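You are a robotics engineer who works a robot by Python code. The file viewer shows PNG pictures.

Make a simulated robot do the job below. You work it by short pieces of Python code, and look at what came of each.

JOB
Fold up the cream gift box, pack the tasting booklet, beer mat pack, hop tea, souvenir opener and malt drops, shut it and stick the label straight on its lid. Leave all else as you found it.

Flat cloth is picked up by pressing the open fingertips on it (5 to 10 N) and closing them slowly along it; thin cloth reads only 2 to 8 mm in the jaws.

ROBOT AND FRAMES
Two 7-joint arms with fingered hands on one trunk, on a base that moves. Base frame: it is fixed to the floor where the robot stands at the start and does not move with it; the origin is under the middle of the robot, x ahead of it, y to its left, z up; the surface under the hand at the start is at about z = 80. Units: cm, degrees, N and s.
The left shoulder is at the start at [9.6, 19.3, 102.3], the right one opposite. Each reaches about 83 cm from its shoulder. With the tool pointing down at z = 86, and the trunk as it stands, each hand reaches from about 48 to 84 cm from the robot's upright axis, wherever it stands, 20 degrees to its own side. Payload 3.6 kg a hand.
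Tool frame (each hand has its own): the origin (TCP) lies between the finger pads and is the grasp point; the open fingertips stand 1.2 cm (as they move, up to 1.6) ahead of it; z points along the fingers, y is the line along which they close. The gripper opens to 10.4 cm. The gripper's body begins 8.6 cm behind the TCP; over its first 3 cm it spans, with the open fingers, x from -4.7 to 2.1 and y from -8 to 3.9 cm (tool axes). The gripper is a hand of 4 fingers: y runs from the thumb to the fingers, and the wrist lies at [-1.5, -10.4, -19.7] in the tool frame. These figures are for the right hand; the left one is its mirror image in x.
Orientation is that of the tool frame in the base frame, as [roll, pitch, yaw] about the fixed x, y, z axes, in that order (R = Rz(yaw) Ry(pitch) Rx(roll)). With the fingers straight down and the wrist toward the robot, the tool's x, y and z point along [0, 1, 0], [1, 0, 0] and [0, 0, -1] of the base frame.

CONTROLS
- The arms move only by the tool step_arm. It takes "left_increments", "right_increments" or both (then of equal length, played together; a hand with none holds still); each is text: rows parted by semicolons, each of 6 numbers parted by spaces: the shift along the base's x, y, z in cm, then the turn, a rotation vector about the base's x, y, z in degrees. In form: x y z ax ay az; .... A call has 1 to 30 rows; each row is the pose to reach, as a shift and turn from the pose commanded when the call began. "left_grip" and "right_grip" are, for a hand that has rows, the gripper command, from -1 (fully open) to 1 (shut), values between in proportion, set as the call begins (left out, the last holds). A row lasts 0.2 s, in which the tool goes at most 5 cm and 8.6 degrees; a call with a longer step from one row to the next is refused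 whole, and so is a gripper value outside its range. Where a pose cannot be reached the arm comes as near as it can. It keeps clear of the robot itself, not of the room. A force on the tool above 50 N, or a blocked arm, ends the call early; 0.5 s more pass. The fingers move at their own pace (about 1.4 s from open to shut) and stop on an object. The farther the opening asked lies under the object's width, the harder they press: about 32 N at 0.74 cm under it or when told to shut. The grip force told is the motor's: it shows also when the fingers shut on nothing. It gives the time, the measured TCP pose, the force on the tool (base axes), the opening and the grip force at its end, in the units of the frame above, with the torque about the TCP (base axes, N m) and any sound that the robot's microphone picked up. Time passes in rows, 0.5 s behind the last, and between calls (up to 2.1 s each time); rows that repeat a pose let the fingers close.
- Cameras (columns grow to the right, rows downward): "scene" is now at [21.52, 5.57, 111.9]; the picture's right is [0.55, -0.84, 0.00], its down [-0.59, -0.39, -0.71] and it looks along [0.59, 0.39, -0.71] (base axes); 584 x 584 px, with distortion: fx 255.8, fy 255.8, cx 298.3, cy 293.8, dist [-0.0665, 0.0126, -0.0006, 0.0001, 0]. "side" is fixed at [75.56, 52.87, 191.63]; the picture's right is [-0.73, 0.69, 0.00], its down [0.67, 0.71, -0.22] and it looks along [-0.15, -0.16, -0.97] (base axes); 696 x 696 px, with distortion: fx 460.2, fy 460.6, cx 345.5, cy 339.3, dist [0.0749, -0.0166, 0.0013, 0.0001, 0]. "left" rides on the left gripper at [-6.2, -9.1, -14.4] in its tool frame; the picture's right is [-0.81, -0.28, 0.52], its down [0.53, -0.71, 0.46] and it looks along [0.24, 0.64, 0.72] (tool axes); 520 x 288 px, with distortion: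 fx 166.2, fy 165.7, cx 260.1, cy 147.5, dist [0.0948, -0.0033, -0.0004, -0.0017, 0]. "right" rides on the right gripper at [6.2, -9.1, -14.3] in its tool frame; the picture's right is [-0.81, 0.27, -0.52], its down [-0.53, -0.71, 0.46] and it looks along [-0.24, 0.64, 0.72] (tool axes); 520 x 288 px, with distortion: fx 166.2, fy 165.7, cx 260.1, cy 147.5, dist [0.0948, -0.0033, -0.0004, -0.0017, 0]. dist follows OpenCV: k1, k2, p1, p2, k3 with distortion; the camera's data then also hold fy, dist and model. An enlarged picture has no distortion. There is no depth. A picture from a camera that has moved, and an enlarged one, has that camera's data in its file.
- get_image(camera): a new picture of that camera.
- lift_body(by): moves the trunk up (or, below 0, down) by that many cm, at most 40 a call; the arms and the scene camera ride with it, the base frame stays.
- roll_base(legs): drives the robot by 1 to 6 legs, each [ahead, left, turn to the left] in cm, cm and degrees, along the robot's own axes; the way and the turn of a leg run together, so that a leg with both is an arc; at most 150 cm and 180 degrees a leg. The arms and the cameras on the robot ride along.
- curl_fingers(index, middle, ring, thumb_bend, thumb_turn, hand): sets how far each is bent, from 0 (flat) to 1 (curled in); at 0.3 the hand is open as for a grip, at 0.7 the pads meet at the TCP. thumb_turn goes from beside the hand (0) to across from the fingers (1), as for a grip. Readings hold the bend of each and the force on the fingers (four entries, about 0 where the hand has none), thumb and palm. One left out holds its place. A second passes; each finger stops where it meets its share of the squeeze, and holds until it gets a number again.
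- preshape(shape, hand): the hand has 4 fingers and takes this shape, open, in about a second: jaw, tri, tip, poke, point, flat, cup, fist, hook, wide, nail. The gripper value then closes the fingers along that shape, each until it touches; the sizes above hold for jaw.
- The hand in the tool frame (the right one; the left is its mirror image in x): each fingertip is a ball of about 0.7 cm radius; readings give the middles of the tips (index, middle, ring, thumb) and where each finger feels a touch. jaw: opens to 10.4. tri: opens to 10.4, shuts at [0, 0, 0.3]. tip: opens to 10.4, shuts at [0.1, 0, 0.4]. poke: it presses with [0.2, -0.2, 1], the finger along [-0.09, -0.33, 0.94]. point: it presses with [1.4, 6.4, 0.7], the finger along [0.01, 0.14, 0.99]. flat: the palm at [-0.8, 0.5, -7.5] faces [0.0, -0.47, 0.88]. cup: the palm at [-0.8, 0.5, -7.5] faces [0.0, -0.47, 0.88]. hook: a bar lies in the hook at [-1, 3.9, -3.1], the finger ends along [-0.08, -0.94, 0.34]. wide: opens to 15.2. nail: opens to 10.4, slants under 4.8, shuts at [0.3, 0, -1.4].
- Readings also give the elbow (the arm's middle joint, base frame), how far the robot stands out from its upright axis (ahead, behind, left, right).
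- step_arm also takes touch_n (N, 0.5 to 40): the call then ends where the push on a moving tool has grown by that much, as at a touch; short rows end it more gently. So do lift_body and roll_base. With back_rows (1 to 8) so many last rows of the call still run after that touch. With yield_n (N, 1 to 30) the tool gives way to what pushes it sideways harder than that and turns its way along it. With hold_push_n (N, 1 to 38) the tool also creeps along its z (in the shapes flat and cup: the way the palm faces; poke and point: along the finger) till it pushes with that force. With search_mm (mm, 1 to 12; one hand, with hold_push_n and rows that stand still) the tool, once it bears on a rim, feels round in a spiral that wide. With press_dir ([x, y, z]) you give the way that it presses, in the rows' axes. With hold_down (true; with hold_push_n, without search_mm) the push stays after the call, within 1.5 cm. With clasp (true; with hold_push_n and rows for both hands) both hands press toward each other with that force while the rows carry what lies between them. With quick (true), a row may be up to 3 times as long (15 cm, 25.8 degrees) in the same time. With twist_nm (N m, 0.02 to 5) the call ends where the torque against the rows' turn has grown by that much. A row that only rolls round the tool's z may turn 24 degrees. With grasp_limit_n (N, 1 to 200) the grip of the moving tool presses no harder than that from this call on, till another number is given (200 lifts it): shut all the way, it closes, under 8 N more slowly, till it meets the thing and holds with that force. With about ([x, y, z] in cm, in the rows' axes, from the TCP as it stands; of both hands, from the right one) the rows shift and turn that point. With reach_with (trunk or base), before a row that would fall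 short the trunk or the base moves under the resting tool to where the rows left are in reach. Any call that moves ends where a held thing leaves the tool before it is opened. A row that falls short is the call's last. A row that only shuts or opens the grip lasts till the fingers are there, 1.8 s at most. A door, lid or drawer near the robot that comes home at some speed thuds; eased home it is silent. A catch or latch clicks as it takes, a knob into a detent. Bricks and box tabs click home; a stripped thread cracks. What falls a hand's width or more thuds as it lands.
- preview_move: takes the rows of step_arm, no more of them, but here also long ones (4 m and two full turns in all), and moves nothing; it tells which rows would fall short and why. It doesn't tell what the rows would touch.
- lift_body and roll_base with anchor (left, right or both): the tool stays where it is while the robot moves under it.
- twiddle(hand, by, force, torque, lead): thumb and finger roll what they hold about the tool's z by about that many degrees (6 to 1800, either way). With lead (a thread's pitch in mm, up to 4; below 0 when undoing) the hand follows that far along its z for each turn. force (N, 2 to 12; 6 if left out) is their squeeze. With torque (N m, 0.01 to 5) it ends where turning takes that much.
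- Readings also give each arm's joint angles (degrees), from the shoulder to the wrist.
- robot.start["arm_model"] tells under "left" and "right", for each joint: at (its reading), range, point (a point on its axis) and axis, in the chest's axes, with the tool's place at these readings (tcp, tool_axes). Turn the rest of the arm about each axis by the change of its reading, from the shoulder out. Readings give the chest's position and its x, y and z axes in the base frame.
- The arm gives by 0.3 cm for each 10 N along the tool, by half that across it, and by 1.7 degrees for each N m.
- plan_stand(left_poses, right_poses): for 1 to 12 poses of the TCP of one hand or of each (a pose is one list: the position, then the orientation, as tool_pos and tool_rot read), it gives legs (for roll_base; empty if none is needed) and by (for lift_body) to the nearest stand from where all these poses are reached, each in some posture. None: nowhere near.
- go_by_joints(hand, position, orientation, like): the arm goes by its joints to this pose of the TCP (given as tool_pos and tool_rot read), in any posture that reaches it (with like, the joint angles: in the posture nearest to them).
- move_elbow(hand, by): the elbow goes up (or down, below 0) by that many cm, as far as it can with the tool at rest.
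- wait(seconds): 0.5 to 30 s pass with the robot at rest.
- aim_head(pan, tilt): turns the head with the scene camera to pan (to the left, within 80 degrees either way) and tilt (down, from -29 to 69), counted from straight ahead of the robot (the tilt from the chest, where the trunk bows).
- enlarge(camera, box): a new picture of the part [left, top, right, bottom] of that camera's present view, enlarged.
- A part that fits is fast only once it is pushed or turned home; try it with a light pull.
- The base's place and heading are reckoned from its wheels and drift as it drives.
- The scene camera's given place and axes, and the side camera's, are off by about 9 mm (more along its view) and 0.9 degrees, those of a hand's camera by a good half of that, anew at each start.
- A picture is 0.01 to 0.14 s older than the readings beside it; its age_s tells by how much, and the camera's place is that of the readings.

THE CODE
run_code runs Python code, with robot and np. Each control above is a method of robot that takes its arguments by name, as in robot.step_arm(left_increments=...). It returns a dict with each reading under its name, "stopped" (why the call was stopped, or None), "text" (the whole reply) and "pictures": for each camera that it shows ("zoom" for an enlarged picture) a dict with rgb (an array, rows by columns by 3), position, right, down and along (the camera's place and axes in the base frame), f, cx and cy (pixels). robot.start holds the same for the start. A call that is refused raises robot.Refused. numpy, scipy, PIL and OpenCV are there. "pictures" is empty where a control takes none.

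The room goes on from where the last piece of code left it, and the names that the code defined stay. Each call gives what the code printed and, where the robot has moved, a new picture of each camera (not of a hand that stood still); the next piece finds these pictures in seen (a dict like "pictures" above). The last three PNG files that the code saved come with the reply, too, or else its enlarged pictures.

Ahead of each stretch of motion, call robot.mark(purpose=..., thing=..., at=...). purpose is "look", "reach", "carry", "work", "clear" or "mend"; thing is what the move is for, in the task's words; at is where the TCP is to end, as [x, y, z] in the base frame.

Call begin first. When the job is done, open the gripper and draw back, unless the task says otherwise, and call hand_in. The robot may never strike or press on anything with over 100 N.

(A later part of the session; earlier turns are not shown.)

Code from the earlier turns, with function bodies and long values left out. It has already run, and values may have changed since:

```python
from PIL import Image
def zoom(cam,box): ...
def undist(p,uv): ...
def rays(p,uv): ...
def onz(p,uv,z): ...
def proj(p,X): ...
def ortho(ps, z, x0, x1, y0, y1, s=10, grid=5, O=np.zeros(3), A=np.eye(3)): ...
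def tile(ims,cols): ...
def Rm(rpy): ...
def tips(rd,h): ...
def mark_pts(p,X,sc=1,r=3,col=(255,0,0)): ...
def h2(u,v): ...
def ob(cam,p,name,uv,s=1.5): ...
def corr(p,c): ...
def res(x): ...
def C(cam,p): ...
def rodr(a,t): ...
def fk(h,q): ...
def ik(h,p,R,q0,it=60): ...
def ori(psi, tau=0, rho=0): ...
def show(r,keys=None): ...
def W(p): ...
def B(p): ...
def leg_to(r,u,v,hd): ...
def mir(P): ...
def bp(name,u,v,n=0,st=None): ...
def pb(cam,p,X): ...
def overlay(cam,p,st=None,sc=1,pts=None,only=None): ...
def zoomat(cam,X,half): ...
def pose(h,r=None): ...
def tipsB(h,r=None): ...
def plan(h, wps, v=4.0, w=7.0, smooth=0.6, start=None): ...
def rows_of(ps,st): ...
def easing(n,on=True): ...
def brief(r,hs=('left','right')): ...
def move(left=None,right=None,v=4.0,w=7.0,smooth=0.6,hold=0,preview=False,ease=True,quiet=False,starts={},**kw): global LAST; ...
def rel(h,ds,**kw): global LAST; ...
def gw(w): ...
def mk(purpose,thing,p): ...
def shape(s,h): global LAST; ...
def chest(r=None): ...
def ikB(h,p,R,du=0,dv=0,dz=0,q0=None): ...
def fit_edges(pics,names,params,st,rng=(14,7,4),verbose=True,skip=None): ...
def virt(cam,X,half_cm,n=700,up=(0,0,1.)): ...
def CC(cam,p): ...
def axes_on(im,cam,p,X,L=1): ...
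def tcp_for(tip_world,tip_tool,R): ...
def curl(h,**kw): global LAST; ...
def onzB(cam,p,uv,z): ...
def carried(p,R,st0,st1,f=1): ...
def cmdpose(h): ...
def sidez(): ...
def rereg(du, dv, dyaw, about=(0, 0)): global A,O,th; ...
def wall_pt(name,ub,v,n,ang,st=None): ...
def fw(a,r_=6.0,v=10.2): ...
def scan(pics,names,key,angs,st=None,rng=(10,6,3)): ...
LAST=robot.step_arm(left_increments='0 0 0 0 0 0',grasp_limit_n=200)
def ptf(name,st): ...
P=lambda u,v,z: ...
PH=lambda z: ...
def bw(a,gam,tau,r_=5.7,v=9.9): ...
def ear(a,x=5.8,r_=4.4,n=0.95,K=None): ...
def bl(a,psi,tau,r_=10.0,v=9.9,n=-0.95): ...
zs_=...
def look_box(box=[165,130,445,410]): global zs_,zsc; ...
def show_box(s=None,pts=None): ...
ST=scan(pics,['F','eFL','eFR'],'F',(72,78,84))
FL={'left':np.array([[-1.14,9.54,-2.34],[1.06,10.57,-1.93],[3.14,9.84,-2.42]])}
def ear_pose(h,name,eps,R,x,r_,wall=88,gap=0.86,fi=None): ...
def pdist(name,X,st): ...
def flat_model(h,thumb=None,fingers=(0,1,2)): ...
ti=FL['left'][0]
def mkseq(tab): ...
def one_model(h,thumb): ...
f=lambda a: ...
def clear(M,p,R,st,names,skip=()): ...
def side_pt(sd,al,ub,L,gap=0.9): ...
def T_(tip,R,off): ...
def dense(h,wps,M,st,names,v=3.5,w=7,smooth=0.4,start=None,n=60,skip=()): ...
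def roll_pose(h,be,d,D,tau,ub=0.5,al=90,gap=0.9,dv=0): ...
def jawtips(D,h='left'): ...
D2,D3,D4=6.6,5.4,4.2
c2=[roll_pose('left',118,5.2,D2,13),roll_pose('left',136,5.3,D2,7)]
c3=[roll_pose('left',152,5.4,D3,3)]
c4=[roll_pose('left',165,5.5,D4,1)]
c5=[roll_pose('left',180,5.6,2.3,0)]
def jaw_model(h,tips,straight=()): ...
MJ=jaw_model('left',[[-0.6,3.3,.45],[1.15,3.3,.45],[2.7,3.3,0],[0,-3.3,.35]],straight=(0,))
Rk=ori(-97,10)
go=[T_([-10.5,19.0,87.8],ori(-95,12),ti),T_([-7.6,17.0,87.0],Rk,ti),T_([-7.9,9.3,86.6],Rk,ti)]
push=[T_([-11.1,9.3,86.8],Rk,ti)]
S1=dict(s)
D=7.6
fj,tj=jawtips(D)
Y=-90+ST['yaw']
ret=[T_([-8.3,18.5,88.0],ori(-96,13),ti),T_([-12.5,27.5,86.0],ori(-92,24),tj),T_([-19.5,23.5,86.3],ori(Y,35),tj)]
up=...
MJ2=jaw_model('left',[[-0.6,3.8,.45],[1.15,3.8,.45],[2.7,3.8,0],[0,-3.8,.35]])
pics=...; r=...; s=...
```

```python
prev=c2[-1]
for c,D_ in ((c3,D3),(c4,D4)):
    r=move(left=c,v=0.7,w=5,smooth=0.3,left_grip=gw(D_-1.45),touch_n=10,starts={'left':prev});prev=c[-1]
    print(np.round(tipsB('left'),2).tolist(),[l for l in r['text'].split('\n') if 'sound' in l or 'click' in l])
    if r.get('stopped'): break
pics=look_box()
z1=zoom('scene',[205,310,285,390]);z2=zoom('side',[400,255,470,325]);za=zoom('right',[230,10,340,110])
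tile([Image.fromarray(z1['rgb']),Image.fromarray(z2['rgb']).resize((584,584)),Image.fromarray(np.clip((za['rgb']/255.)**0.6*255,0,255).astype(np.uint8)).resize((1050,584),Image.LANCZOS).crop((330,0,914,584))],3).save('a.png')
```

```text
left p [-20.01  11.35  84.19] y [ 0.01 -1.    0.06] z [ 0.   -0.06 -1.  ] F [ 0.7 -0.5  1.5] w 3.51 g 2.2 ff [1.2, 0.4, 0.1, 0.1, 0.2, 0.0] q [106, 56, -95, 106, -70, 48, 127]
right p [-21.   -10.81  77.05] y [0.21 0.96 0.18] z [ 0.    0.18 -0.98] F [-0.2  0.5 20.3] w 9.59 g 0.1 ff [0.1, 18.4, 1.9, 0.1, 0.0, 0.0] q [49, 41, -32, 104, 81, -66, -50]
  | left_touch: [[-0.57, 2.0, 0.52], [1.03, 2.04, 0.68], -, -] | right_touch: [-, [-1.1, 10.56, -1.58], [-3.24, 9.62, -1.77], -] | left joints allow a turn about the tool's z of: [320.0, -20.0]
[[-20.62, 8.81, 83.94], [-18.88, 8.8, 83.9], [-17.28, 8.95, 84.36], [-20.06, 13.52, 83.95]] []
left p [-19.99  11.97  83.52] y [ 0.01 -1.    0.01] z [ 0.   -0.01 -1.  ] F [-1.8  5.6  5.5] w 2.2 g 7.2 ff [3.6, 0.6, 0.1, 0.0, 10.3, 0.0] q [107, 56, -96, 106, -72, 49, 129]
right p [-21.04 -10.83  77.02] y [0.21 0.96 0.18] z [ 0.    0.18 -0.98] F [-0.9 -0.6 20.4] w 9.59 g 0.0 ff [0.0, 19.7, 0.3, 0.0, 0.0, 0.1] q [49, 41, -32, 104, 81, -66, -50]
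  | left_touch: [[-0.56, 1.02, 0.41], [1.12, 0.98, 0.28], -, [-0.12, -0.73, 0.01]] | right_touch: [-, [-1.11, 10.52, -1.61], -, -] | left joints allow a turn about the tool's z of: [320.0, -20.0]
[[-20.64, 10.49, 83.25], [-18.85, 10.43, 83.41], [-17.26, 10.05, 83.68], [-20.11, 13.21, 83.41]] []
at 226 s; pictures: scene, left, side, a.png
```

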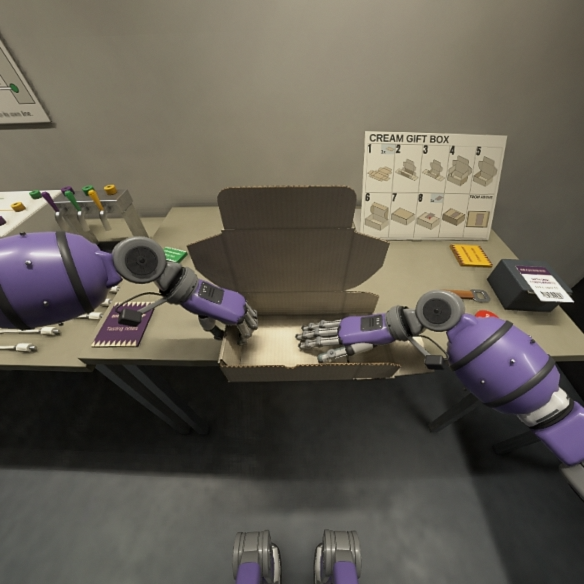

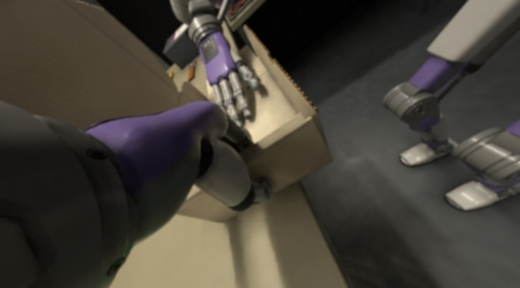

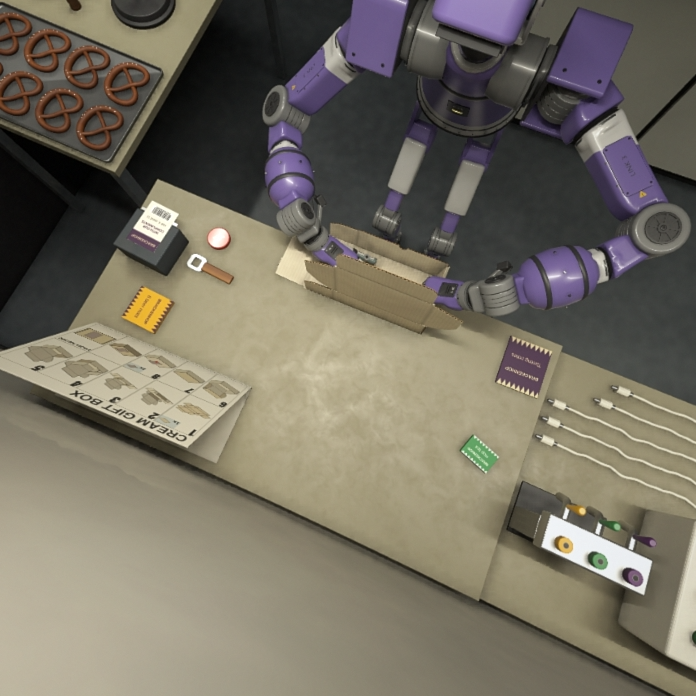

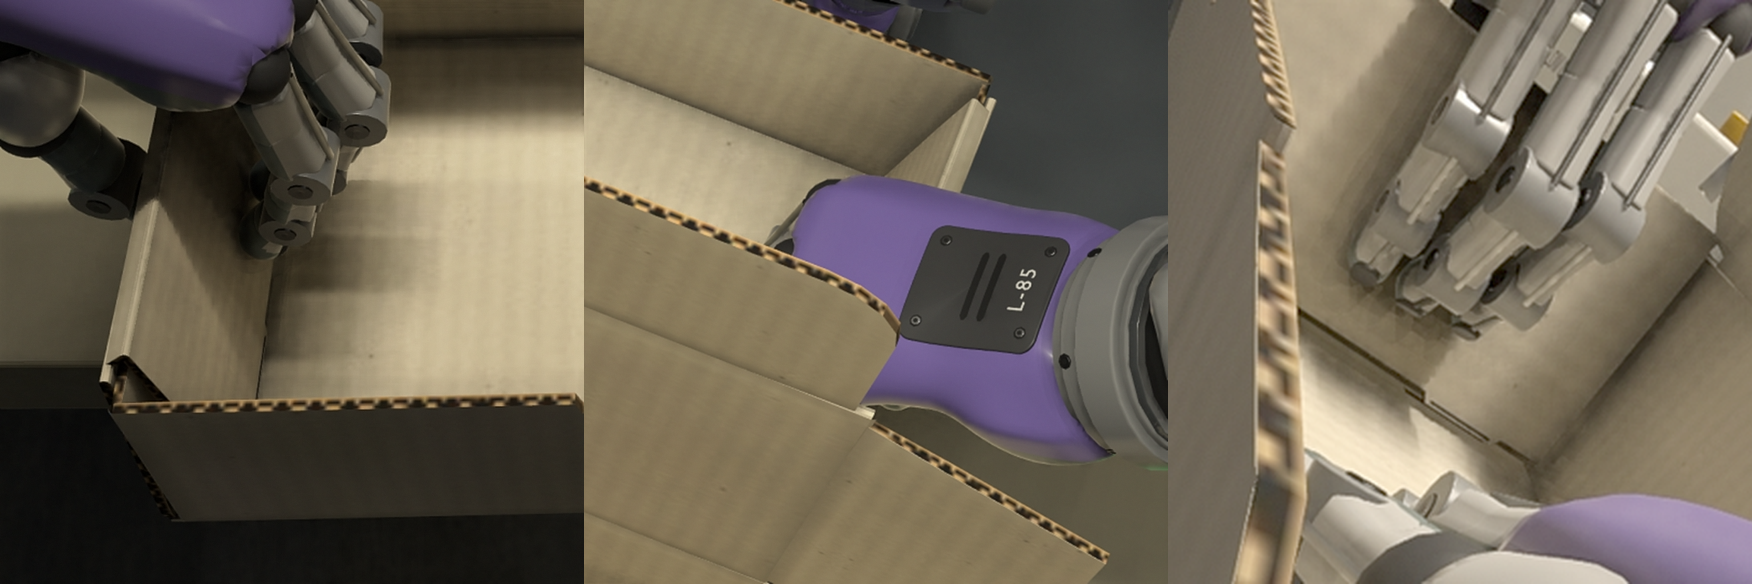

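```python
fin=(c5[0][0]+[0,-0.08,0],c5[0][1])
r=move(left=[fin],v=0.4,hold=3,left_grip=gw(0.2),grasp_limit_n=24,starts={'left':prev})
def snd(r): print([l for l in r['text'].split('\n') if any(w in l.lower() for w in ('sound','click','heard','thud'))])
snd(r);print(np.round(tipsB('left'),2).tolist())
z1=zoom('scene',[205,310,285,390]);z2=zoom('side',[400,255,470,325]);za=zoom('right',[230,10,340,110])
tile([Image.fromarray(z1['rgb']),Image.fromarray(z2['rgb']).resize((584,584)),Image.fromarray(np.clip((za['rgb']/255.)**0.6*255,0,255).astype(np.uint8)).resize((1050,584),Image.LANCZOS).crop((330,0,914,584))],3).save('a.png')
```

```text
left p [-20.17  12.3   83.25] y [ 0.01 -1.   -0.01] z [-0.    0.01 -1.  ] F [-0.9  9.2 11.2] w 1.57 g 23.5 ff [7.4, 2.8, 0.6, 0.0, 19.9, 0.1] q [107, 55, -96, 106, -73, 49, 130]
right p [-21.11 -10.8   76.91] y [0.21 0.96 0.18] z [ 0.    0.18 -0.98] F [-0.8 -0.8 20.1] w 9.59 g 0.1 ff [0.0, 19.2, 0.4, 0.1, 0.0, 0.0] q [49, 41, -32, 104, 81, -66, -50]
  | left_mean force: [-4.12, 8.09, 10.18] | left_touch: [[-0.63, 0.57, 0.19], [1.08, 0.6, 0.2], [2.75, 0.65, -0.17], [-0.14, -0.27, 0.09]] | right_mean force: [-0.6, -1.8, 19.76] | right_touch: [-, [-1.05, 10.62, -1.58], [-3.42, 9.73, -1.84], -] | left joints allow a turn about the tool's z of: [320.0, -20.0]
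[]
[[-20.75, 11.21, 83.04], [-19.05, 11.16, 82.98], [-17.46, 11.12, 83.29], [-20.29, 13.06, 83.24]]
at 228 s; pictures: scene, left, side, a.png
```

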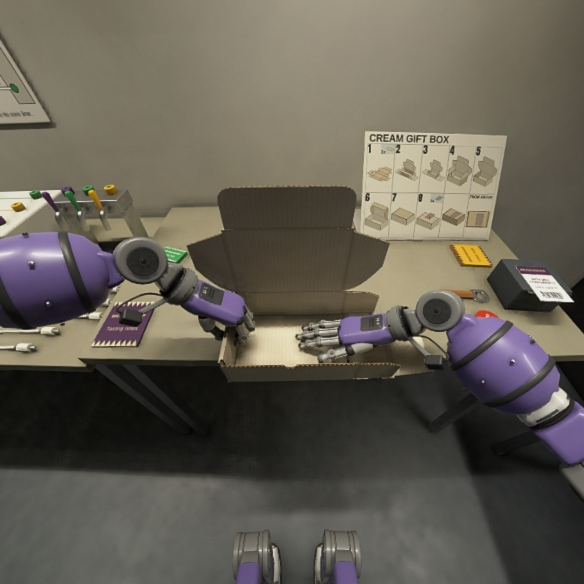

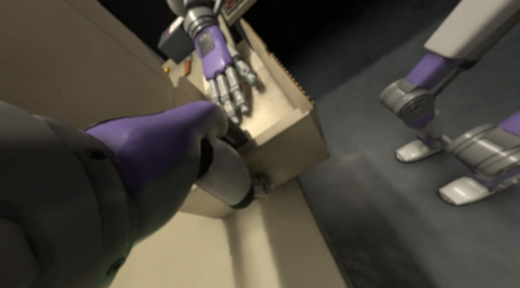

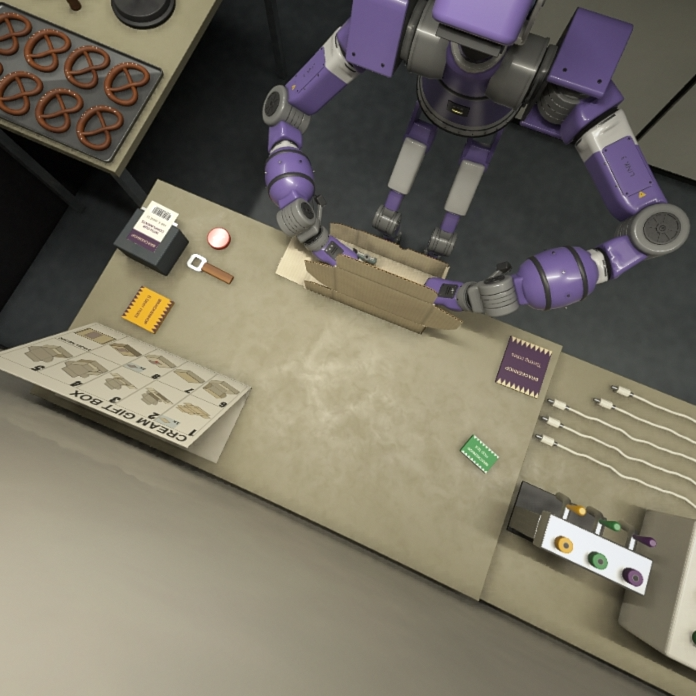

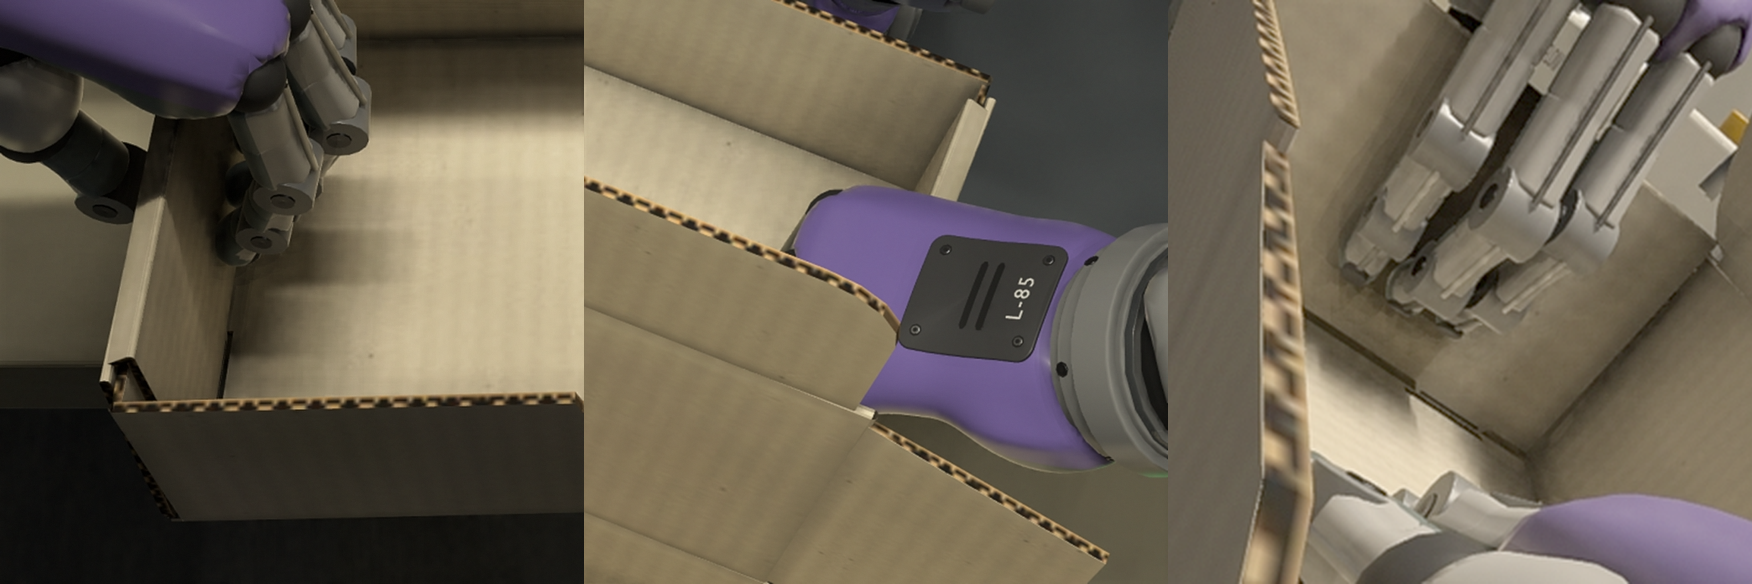

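```python
print(r['text']); print([k for k in r.keys()])
def gam(z,g=0.6,size=None):
    im=Image.fromarray(np.clip((z['rgb']/255.)**g*255,0,255).astype(np.uint8))
    return im.resize(size,Image.LANCZOS) if size else im
z1=zoom('scene',[210,335,260,385])
v1=virt('right',[-19.4,11.8,82],8,700)
tile([gam(z1,0.6,(700,700)),gam(v1,0.6)],2).save('a.png')
```

```text
time_s: 227.6
left_tool_pos: [34.71, 43.87, 83.25]
left_tool_rot: [-179.6, 0.2, 24.3]
left_force: [-4.5, 8.1, 11.2]
left_mean force: [-4.12, 8.09, 10.18]
left_wrist_torque: [-0.02, 0.04, -0.02]
left_gripper_width: 1.57
left_grasp_force: 23.5
left_shape: jaw
left_bend: [0.7, 0.68, 0.67, 0.65, 1.0]
left_finger forces: [7.4, 2.8, 0.6, 0.0, 19.9, 0.1]
left_fingertips: [[-0.6, 1.08, 0.2], [1.1, 1.16, 0.26], [2.69, 1.22, -0.06], [-0.11, -0.76, 0.02]]
left_touch: [[-0.63, 0.57, 0.19], [1.08, 0.6, 0.2], [2.75, 0.65, -0.17], [-0.14, -0.27, 0.09]]
left_joint angles: [107.3, 55.3, -96.3, 105.6, -73.0, 49.4, 129.5]
left_elbow: [6.44, 64.84, 110.42]
right_tool_pos: [43.05, 22.31, 76.91]
right_tool_rot: [169.9, -2.1, -168.3]
right_force: [-0.4, -1.0, 20.1]
right_mean force: [-0.6, -1.8, 19.76]
right_still pressing with: 20
right_wrist_torque: [1.97, 0.14, 0.04]
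right_gripper_width: 9.59
right_grasp_force: 0.1
right_shape: flat
right_bend: [0.0, 0.0, 0.0, 0.32, 0.0]
right_finger forces: [0.0, 19.2, 0.4, 0.1, 0.0, 0.0]
right_fingertips: [[1.19, 9.63, -2.53], [-1.05, 10.59, -2.06], [-3.34, 9.79, -2.42], [4.12, 5.63, -4.73]]
right_touch: [-, [-1.05, 10.62, -1.58], [-3.42, 9.73, -1.84], -]
right_joint angles: [49.2, 40.8, -31.7, 103.8, 80.9, -66.1, -49.6]
right_elbow: [30.61, -13.6, 92.36]
left joints allow a turn about the tool's z of: [320.0, -20.0]
trunk travel left (down, up): [-38.2, 15.4]
robot x, y, heading: [-1.1, 14.81, 23.6]
stands out: [51.7, 26.5, 50.1, 46.3]
chest position: [3.66, 16.71, 115.85]
chest axes: [[0.7991, 0.3454, -0.492], [-0.3971, 0.9178, -0.0006], [0.4514, 0.1958, 0.8706]]
head pan, tilt: [0.0, 48.0]
['stopped', 'text', 'time_s', 'left_tool_pos', 'left_tool_rot', 'left_force', 'left_mean force', 'left_wrist_torque', 'left_gripper_width', 'left_grasp_force', 'left_shape', 'left_bend', 'left_finger forces', 'left_fingertips', 'left_touch', 'left_joint angles', 'left_elbow', 'right_tool_pos', 'right_tool_rot', 'right_force', 'right_mean force', 'right_still pressing with', 'right_wrist_torque', 'right_gripper_width', 'right_grasp_force', 'right_shape', 'right_bend', 'right_finger forces', 'right_fingertips', 'right_touch', 'right_joint angles', 'right_elbow', "left joints allow a turn about the tool's z of", 'trunk travel left (down, up)', 'robot x, y, heading', 'stands out', 'chest position', 'chest axes', 'head pan, tilt', 'pictures']
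at 228 s; pictures: a.png
```

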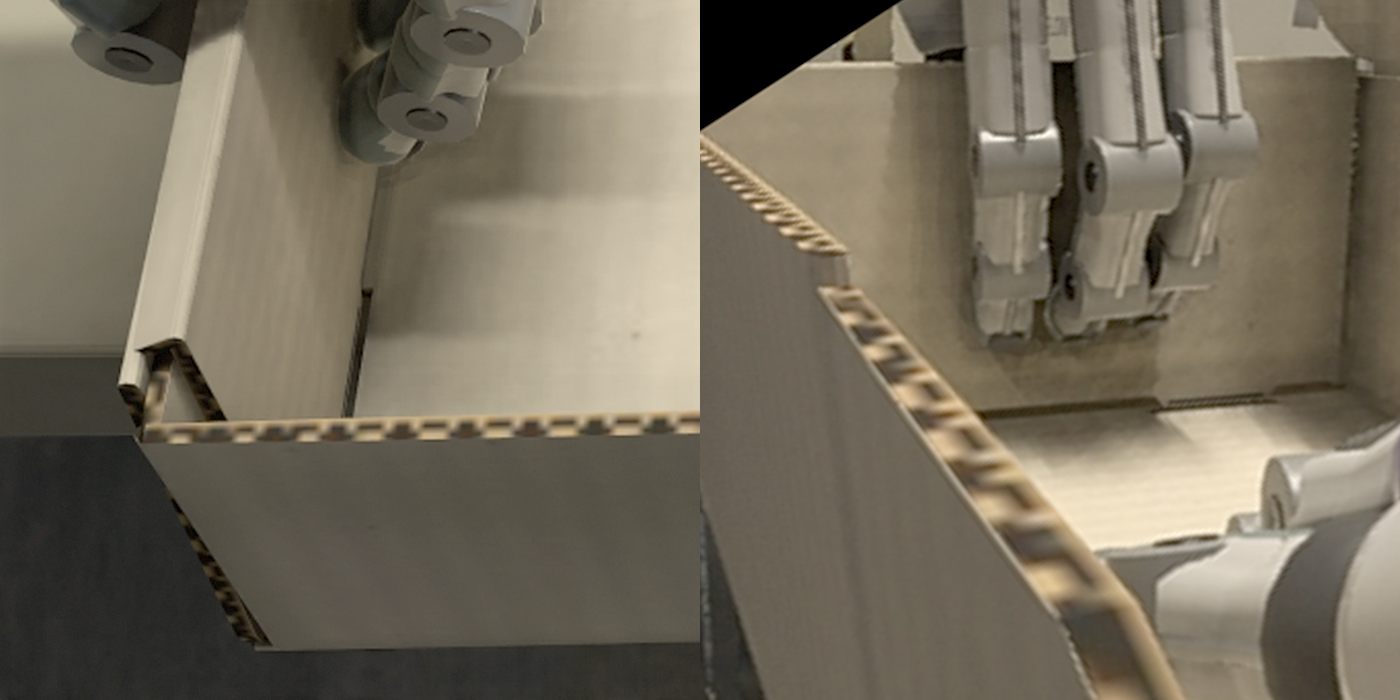

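```python
fin2=(fin[0]+[-0.05,0.35,-0.6],ori(Y,-4))
r=move(left=[fin2],v=0.25,w=2,hold=2,left_grip=1,grasp_limit_n=32,starts={'left':fin})
snd(r);print(np.round(tipsB('left'),2).tolist())
def wallpics():
    z1=zoom('scene',[210,335,260,385]);v1=virt('right',[-19.4,11.8,82],8,700)
    tile([gam(z1,0.6,(700,700)),gam(v1,0.6)],2).save('a.png')
wallpics()
```

```text
left p [-20.13  12.25  83.22] y [ 0.01 -1.   -0.06] z [ 0.    0.06 -1.  ] F [-1.3  4.3 20.6] w 1.31 g 31.8 ff [15.9, 6.6, 3.3, 0.0, 29.6, 0.1] q [109, 54, -98, 106, -76, 51, 133]
right p [-21.12 -10.77  76.95] y [0.21 0.96 0.18] z [ 0.    0.18 -0.98] F [ 0.6  0.7 19.5] w 9.59 g 0.1 ff [0.0, 18.2, 1.9, 0.0, 0.0, 0.0] q [49, 41, -32, 104, 81, -66, -50]
  | left_mean force: [-2.68, 2.78, 20.9] | left_touch: [[-0.73, 0.6, 0.19], [1.1, 0.55, 0.22], [2.76, 0.54, -0.03], [-0.06, -0.33, -0.01]] | right_mean force: [-0.14, 0.71, 19.85] | right_touch: [-, [-1.15, 10.53, -1.5], [-3.3, 9.67, -1.73], -] | left joints allow a turn about the tool's z of: [320.0, -20.0]
[]
[[-20.84, 11.24, 82.95], [-19.01, 11.23, 82.99], [-17.45, 11.26, 83.12], [-20.25, 13.01, 83.25]]
at 229 s; pictures: scene, left, side, a.png
```

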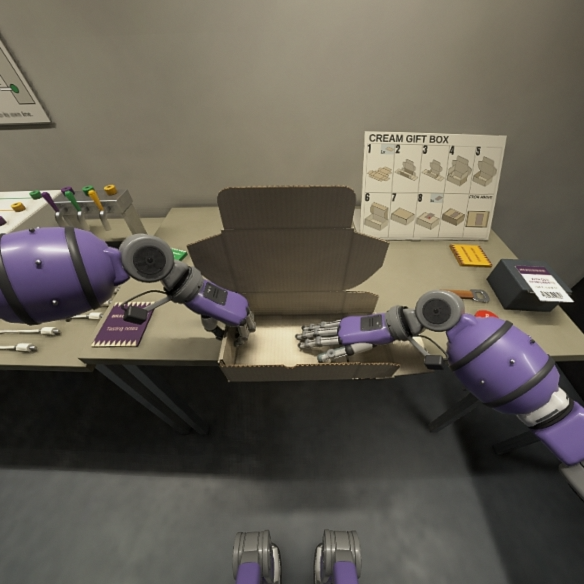

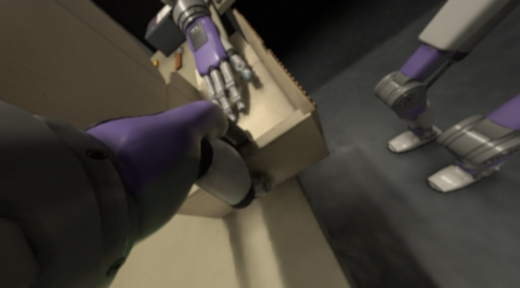

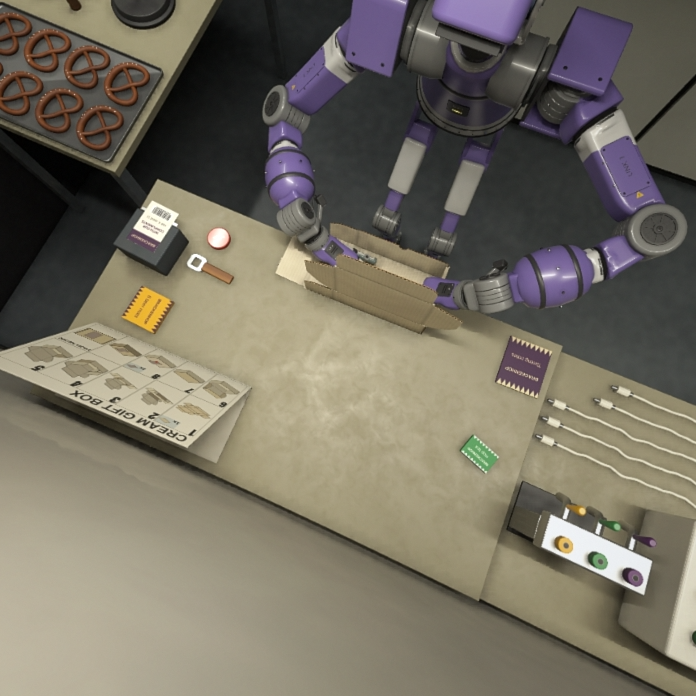

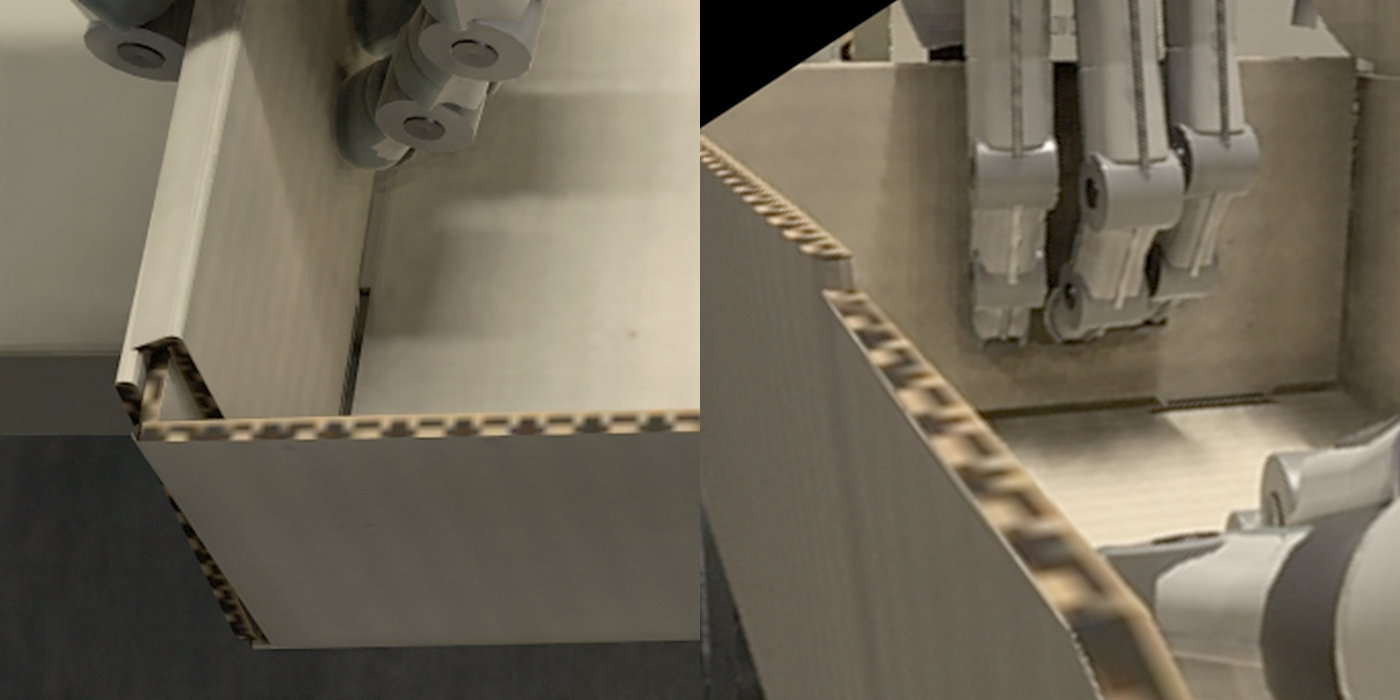

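```python
fin3=(fin[0]+[-0.05,0.4,-0.3],ori(Y,-4))
c0=cmdpose('right');p0,R0=pose('right')
rg=FL['right'][2];Rf=ori(83,4)
MR=flat_model('right',np.array([4.12,5.63,-4.73]))
S2=dict(ST,oL=90,sL=65,iL=115)
way=[(p0+[0,0,2.0],R0),(p0+[-0.5,0,10.0],R0),T_([-24,1.5,91.5],ori(81,5),rg),T_([-30.0,3.5,90.5],Rf,rg),T_([-29.9,4.5,86.8],Rf,rg)]
dense('right',way[1:],MR,S2,['F','eFR','eKR','dR','lid','iL','table'],start=way[0])
pushF=[T_([-27.6,4.5,86.8],Rf,rg)]
print(clear(MR,*pushF[0],dict(S2,F=89),['F','eFR','table']))
r=move(right=way+pushF,preview=True,starts={'right':c0})
```

```text
right cmd-meas [-0.18 -0.51 -1.19] [-4.2  1.7  0. ] res 0.07
{'F': (0.9, 'f2_0', 0.93), 'eFR': (3.1, 'thumb', 0.0), 'eKR': (4.7, 'palm', 0.0), 'dR': (4.9, 'palm', 0.05), 'lid': (4.4, 'f2_0', 0.17), 'iL': (7.1, 'f2_0', 1.0), 'table': (1.9, 'f1_0', 0.0)}
{'F': '-0.7 f2_0', 'eFR': '4.4 wrist', 'table': '7.5 f2_0'}
9 rows: every row is in reach
right fingertips at the last pose, as now bent (base frame): [[26.9, 32.3, 86.9], [28.8, 33.9, 86.4], [31.2, 33.7, 86.7], [25.3, 27.6, 88.8]]
at 229 s; pictures: scene, side
```

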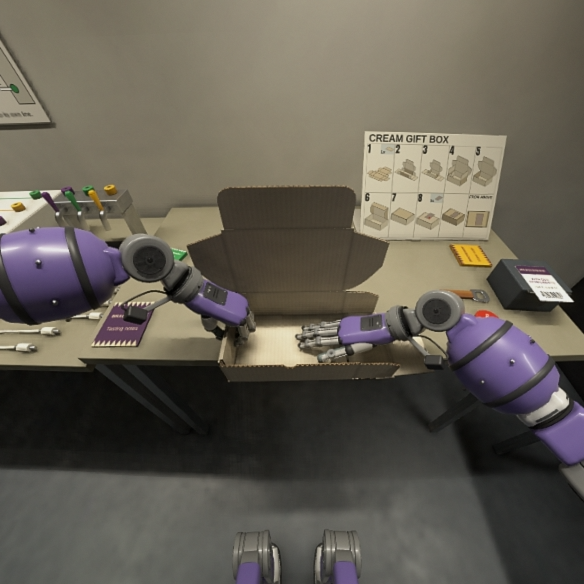

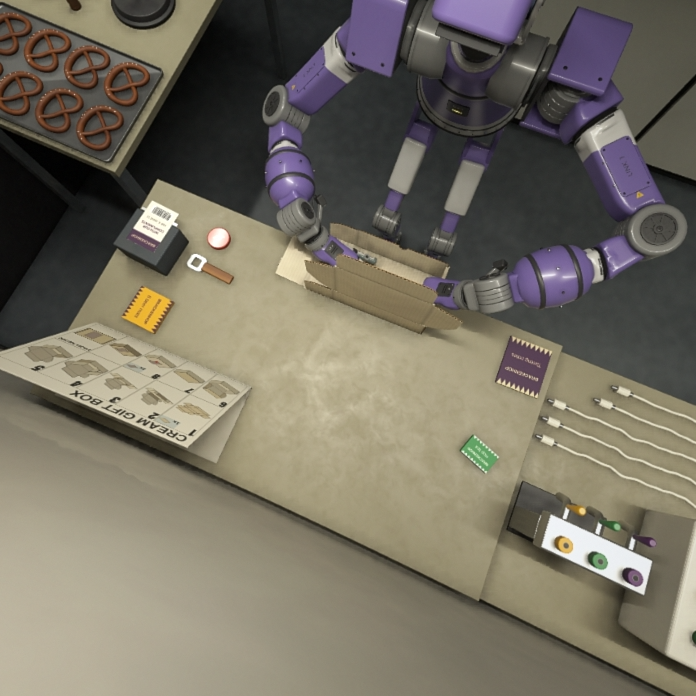

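```python
mk('mend','front wall of the gift box',pushF[0][0])
r=move(left=[fin3],right=way,v=3.0,smooth=0.4,starts={'left':fin2,'right':c0},grasp_limit_n=20)
snd(r)
if not r.get('stopped'):
    r=move(right=pushF,v=0.5,touch_n=9);snd(r)
print(np.round(tipsB('right'),2).tolist())
pics=look_box()
s=fit_edges(pics,['F','eFR'],['F'],dict(ST,F=87),rng=(8,5,3))
z1=zoom('scene',[210,335,260,385]);tile([gam(z1,0.6,(835,835)),overlay('side',zs_,dict(S2,F=s['F']),sc=1.2)],2).save('a.png')
```

```text
left p [-20.07  12.29  83.19] y [ 0.01 -1.   -0.06] z [-0.    0.06 -1.  ] F [-3.4  1.5 15.9] w 1.33 g 20.0 ff [10.3, 4.0, 2.2, 0.0, 17.7, 0.1] q [109, 54, -97, 106, -76, 51, 133]
right p [-34.28  -4.72  83.7 ] y [0.13 0.99 0.07] z [ 0.    0.08 -1.  ] F [ 0.8 -0.4  0.2] w 9.59 g 0.1 ff [0.0, 0.0, 0.0, 0.1, 0.0, 0.0] q [47, 44, -39, 139, 64, -74, -19]
  | left_touch: [[-0.64, 0.61, 0.25], [1.03, 0.6, 0.18], [2.82, 0.65, -0.08], [-0.09, -0.35, -0.01]] | left joints allow a turn about the tool's z of: [320.0, -20.0] | right joints allow a turn about the tool's z of: [10.0, -250.0]
[]
left p [-19.83  12.36  83.1 ] y [ 0.01 -1.   -0.07] z [ 0.    0.07 -1.  ] F [ 1.4  1.8 14.7] w 1.32 g 20.0 ff [11.6, 3.5, 1.0, 0.0, 16.7, 0.0] q [109, 54, -97, 106, -76, 51, 133]
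right p [-31.91  -4.58  83.6 ] y [0.11 0.99 0.07] z [ 0.01  0.07 -1.  ] F [-5.  -1.7  0. ] w 9.59 g 0.0 ff [0.1, 0.1, 4.8, 0.0, 0.1, 0.0] q [51, 42, -40, 134, 66, -75, -22]
  | left_touch: [[-0.74, 0.7, 0.32], [1.0, 0.68, 0.19], [2.76, 0.49, -0.06], [-0.06, -0.31, 0.0]] | right_touch: [-, -, [-3.62, 8.52, -3.56], -] | right joints allow a turn about the tool's z of: [30.0, -210.0]
[]
[[-32.11, 4.91, 86.84], [-29.71, 5.62, 86.39], [-28.0, 4.32, 86.33], [-35.47, 1.09, 88.72]]
{'F': 87.84} n 36 inl 25
at 234 s; pictures: scene, right, side, a.png
```

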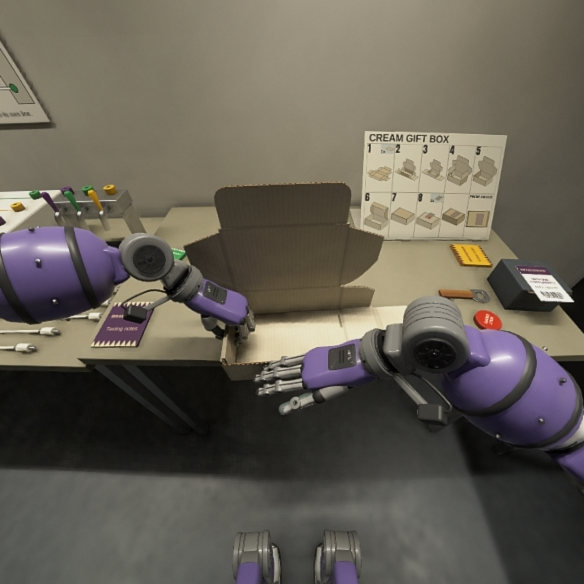

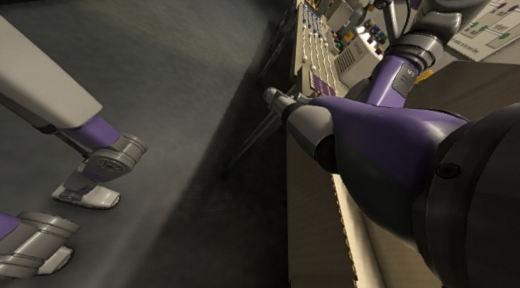

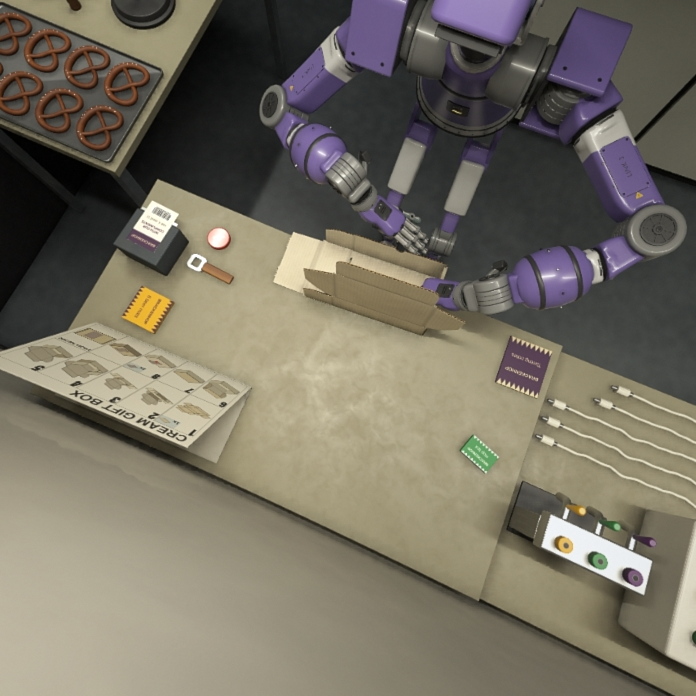

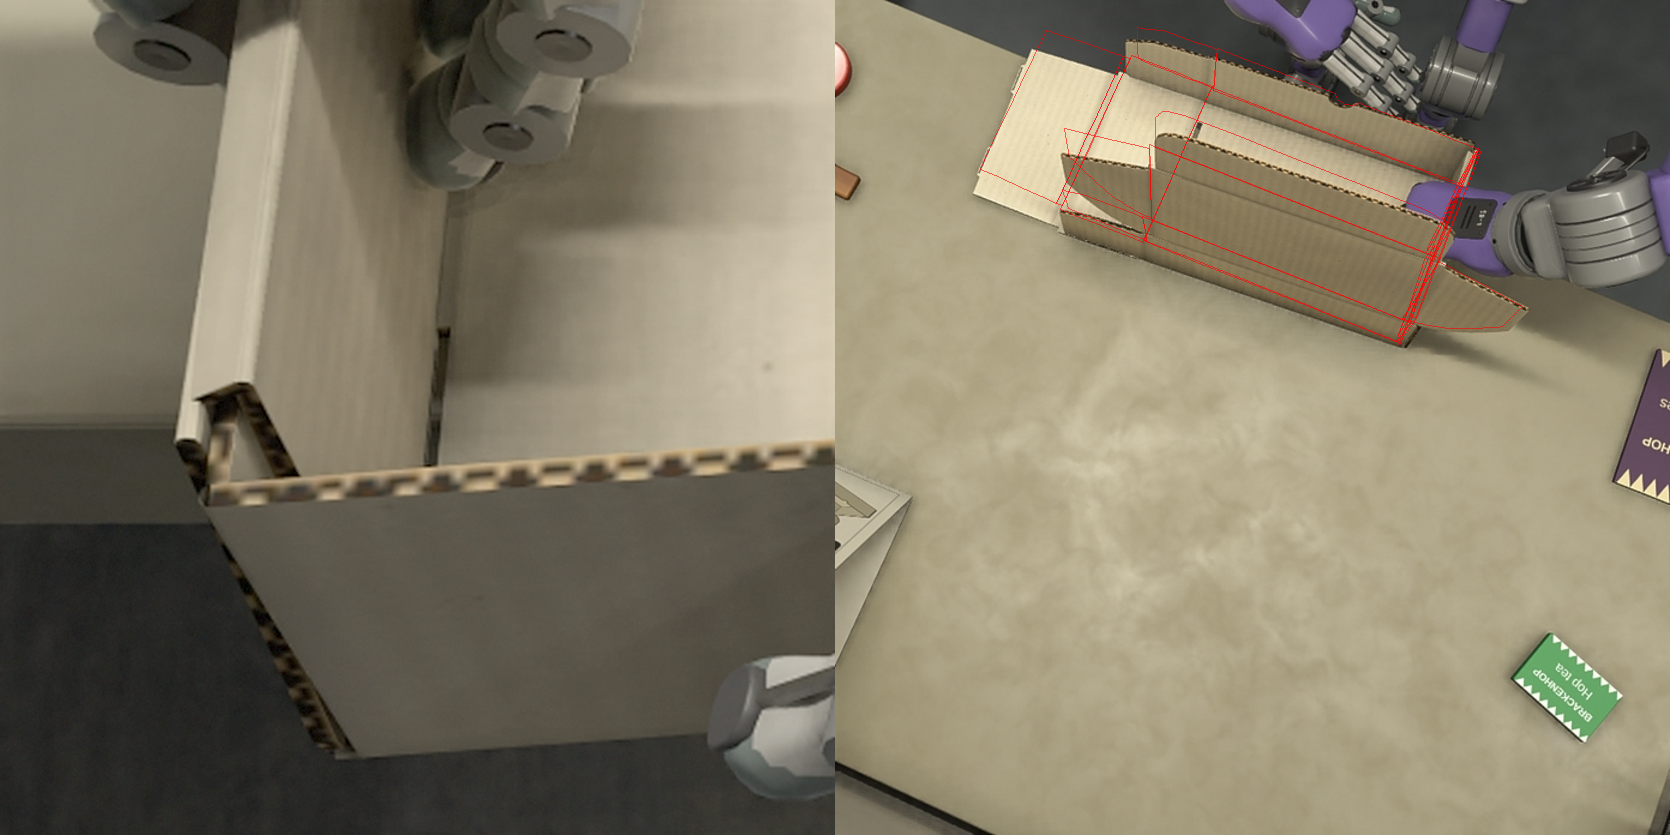

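```python
s=fit_edges(pics,['oR','iR','lid','tuck','dL','dR','eKR','K','F','eFR'],['u','v','yaw','K','lid','F'],dict(S2,u=-18.6,v=0.6,yaw=3.6),rng=(14,8,4,3))
show_box(s);print(np.round(tipsB('left'),2).tolist(), np.round(bp('base',0,11.75,0,s),2))
```

```text
{'u': -18.48, 'v': 0.49, 'yaw': 3.59, 'K': 87.23, 'lid': 4.21, 'F': 83.59} n 352 inl 302
[[-20.36, 11.23, 82.76], [-18.8, 11.26, 82.91], [-16.98, 11.34, 83.18], [-19.95, 13.16, 83.05]] [-19.22  12.22  80.25]
at 234 s; pictures: a.png
```

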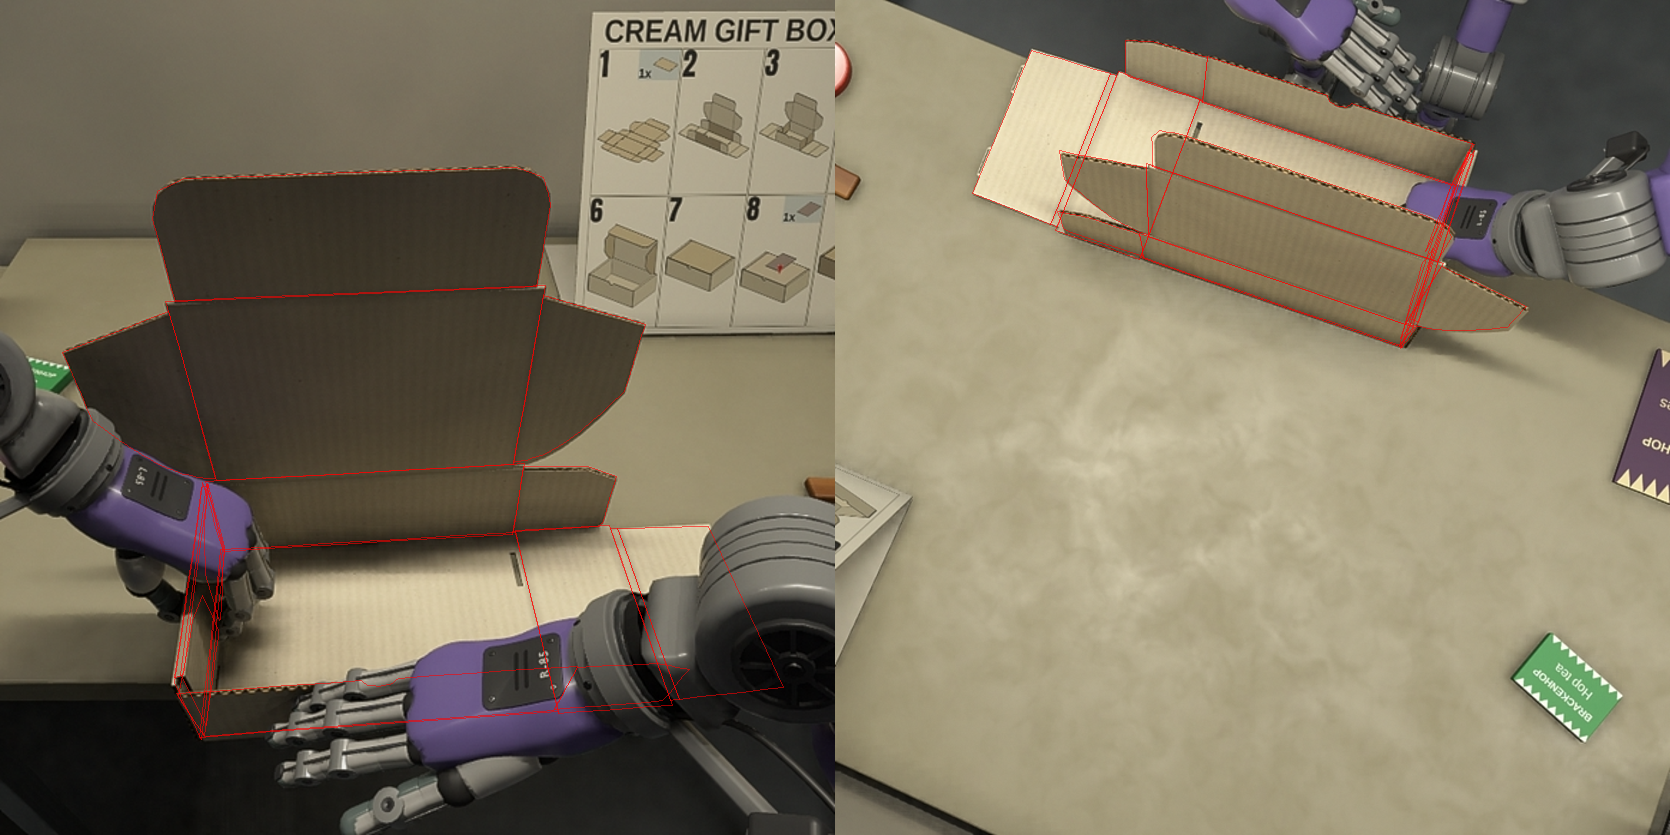

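```python
ST.update({k:s[k] for k in ('u','v','yaw','K','lid','F')});S2.update({k:s[k] for k in ('u','v','yaw','K','lid','F')})
fin4=(fin3[0]+[0.1,0.05,0.15],fin3[1])
w2=[T_([-29.0,6.0,86.9],Rf,rg),T_([-29.2,10.6,87.0],Rf,rg)]
pushF2=[T_([-27.0,10.6,87.0],Rf,rg)]
r=move(left=[fin4],right=w2,v=2.5,smooth=0.3,starts={'left':fin3,'right':pushF[0]},grasp_limit_n=13)
r=move(right=pushF2,v=0.45,touch_n=9,starts={'right':w2[-1]});snd(r)
print(np.round(tipsB('right'),2).tolist())
pics=look_box()
s=fit_edges(pics,['oR','iR','lid','tuck','dL','dR','eKR','K','F','eFR'],['u','v','yaw','K','lid','F'],dict(S2,F=86),rng=(10,6,4,3))
z1=zoom('scene',[210,335,260,385]);tile([gam(z1,0.6,(835,835)),overlay('side',zs_,s,sc=1.2)],2).save('a.png')
```

```text
left p [-19.83  12.38  83.1 ] y [ 0.01 -1.   -0.07] z [-0.    0.07 -1.  ] F [-0.3  0.6 11.2] w 1.35 g 13.3 ff [6.4, 1.7, 1.1, 0.1, 10.1, 0.1] q [109, 54, -97, 106, -76, 51, 133]
right p [-33.46   1.62  83.86] y [0.11 0.99 0.07] z [ 0.01  0.07 -1.  ] F [ 0.2 -0.2  0.9] w 9.59 g 0.0 ff [0.1, 0.1, 0.1, 0.1, 0.0, 0.1] q [54, 31, -48, 134, 55, -80, -12]
  | left_touch: [[-0.61, 0.68, 0.34], [0.98, 0.61, 0.23], [2.74, 0.56, 0.03], [0.0, -0.35, -0.04]] | left joints allow a turn about the tool's z of: [320.0, -20.0] | right joints allow a turn about the tool's z of: [40.0, -210.0]
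STOPPED: stopped in row 6 (right hand): the force on the tool changed by as much as was asked; the commanded pose now lies on the row's line, as far along as the tool got
left p [-19.3   12.46  83.27] y [ 0.01 -1.   -0.07] z [ 0.    0.07 -1.  ] F [6.4 0.7 2.4] w 1.28 g 13.2 ff [6.1, 1.8, 0.8, 0.0, 8.7, 0.1] q [109, 54, -97, 105, -76, 51, 133]
right p [-31.71   1.48  83.87] y [0.08 0.99 0.07] z [ 0.01  0.07 -1.  ] F [-7.6 -0.3  1.2] w 9.59 g 0.0 ff [0.1, 0.0, 7.1, 0.0, 0.1, 0.0] q [56, 31, -47, 131, 58, -79, -17]
  | left_touch: [[-0.6, 0.68, 0.35], [1.05, 0.58, 0.24], [2.81, 0.49, -0.08], [0.05, -0.3, 0.05]] | right_touch: [-, -, [-3.7, 10.32, -2.38], -] | right joints allow a turn about the tool's z of: [110.0, -200.0] | stopped in row 6 (right hand): the force on the tool changed by as much as was asked; the commanded pose now lies on the row's line, as far along as the tool got
[]
[[-32.2, 10.97, 87.09], [-29.82, 11.75, 86.65], [-27.79, 10.95, 86.87], [-35.45, 7.05, 88.97]]
{'u': -17.83, 'v': 0.62, 'yaw': 3.67, 'K': 86.53, 'lid': 5.01, 'F': 83.99} n 361 inl 306
at 238 s; pictures: scene, right, left, side, a.png
```

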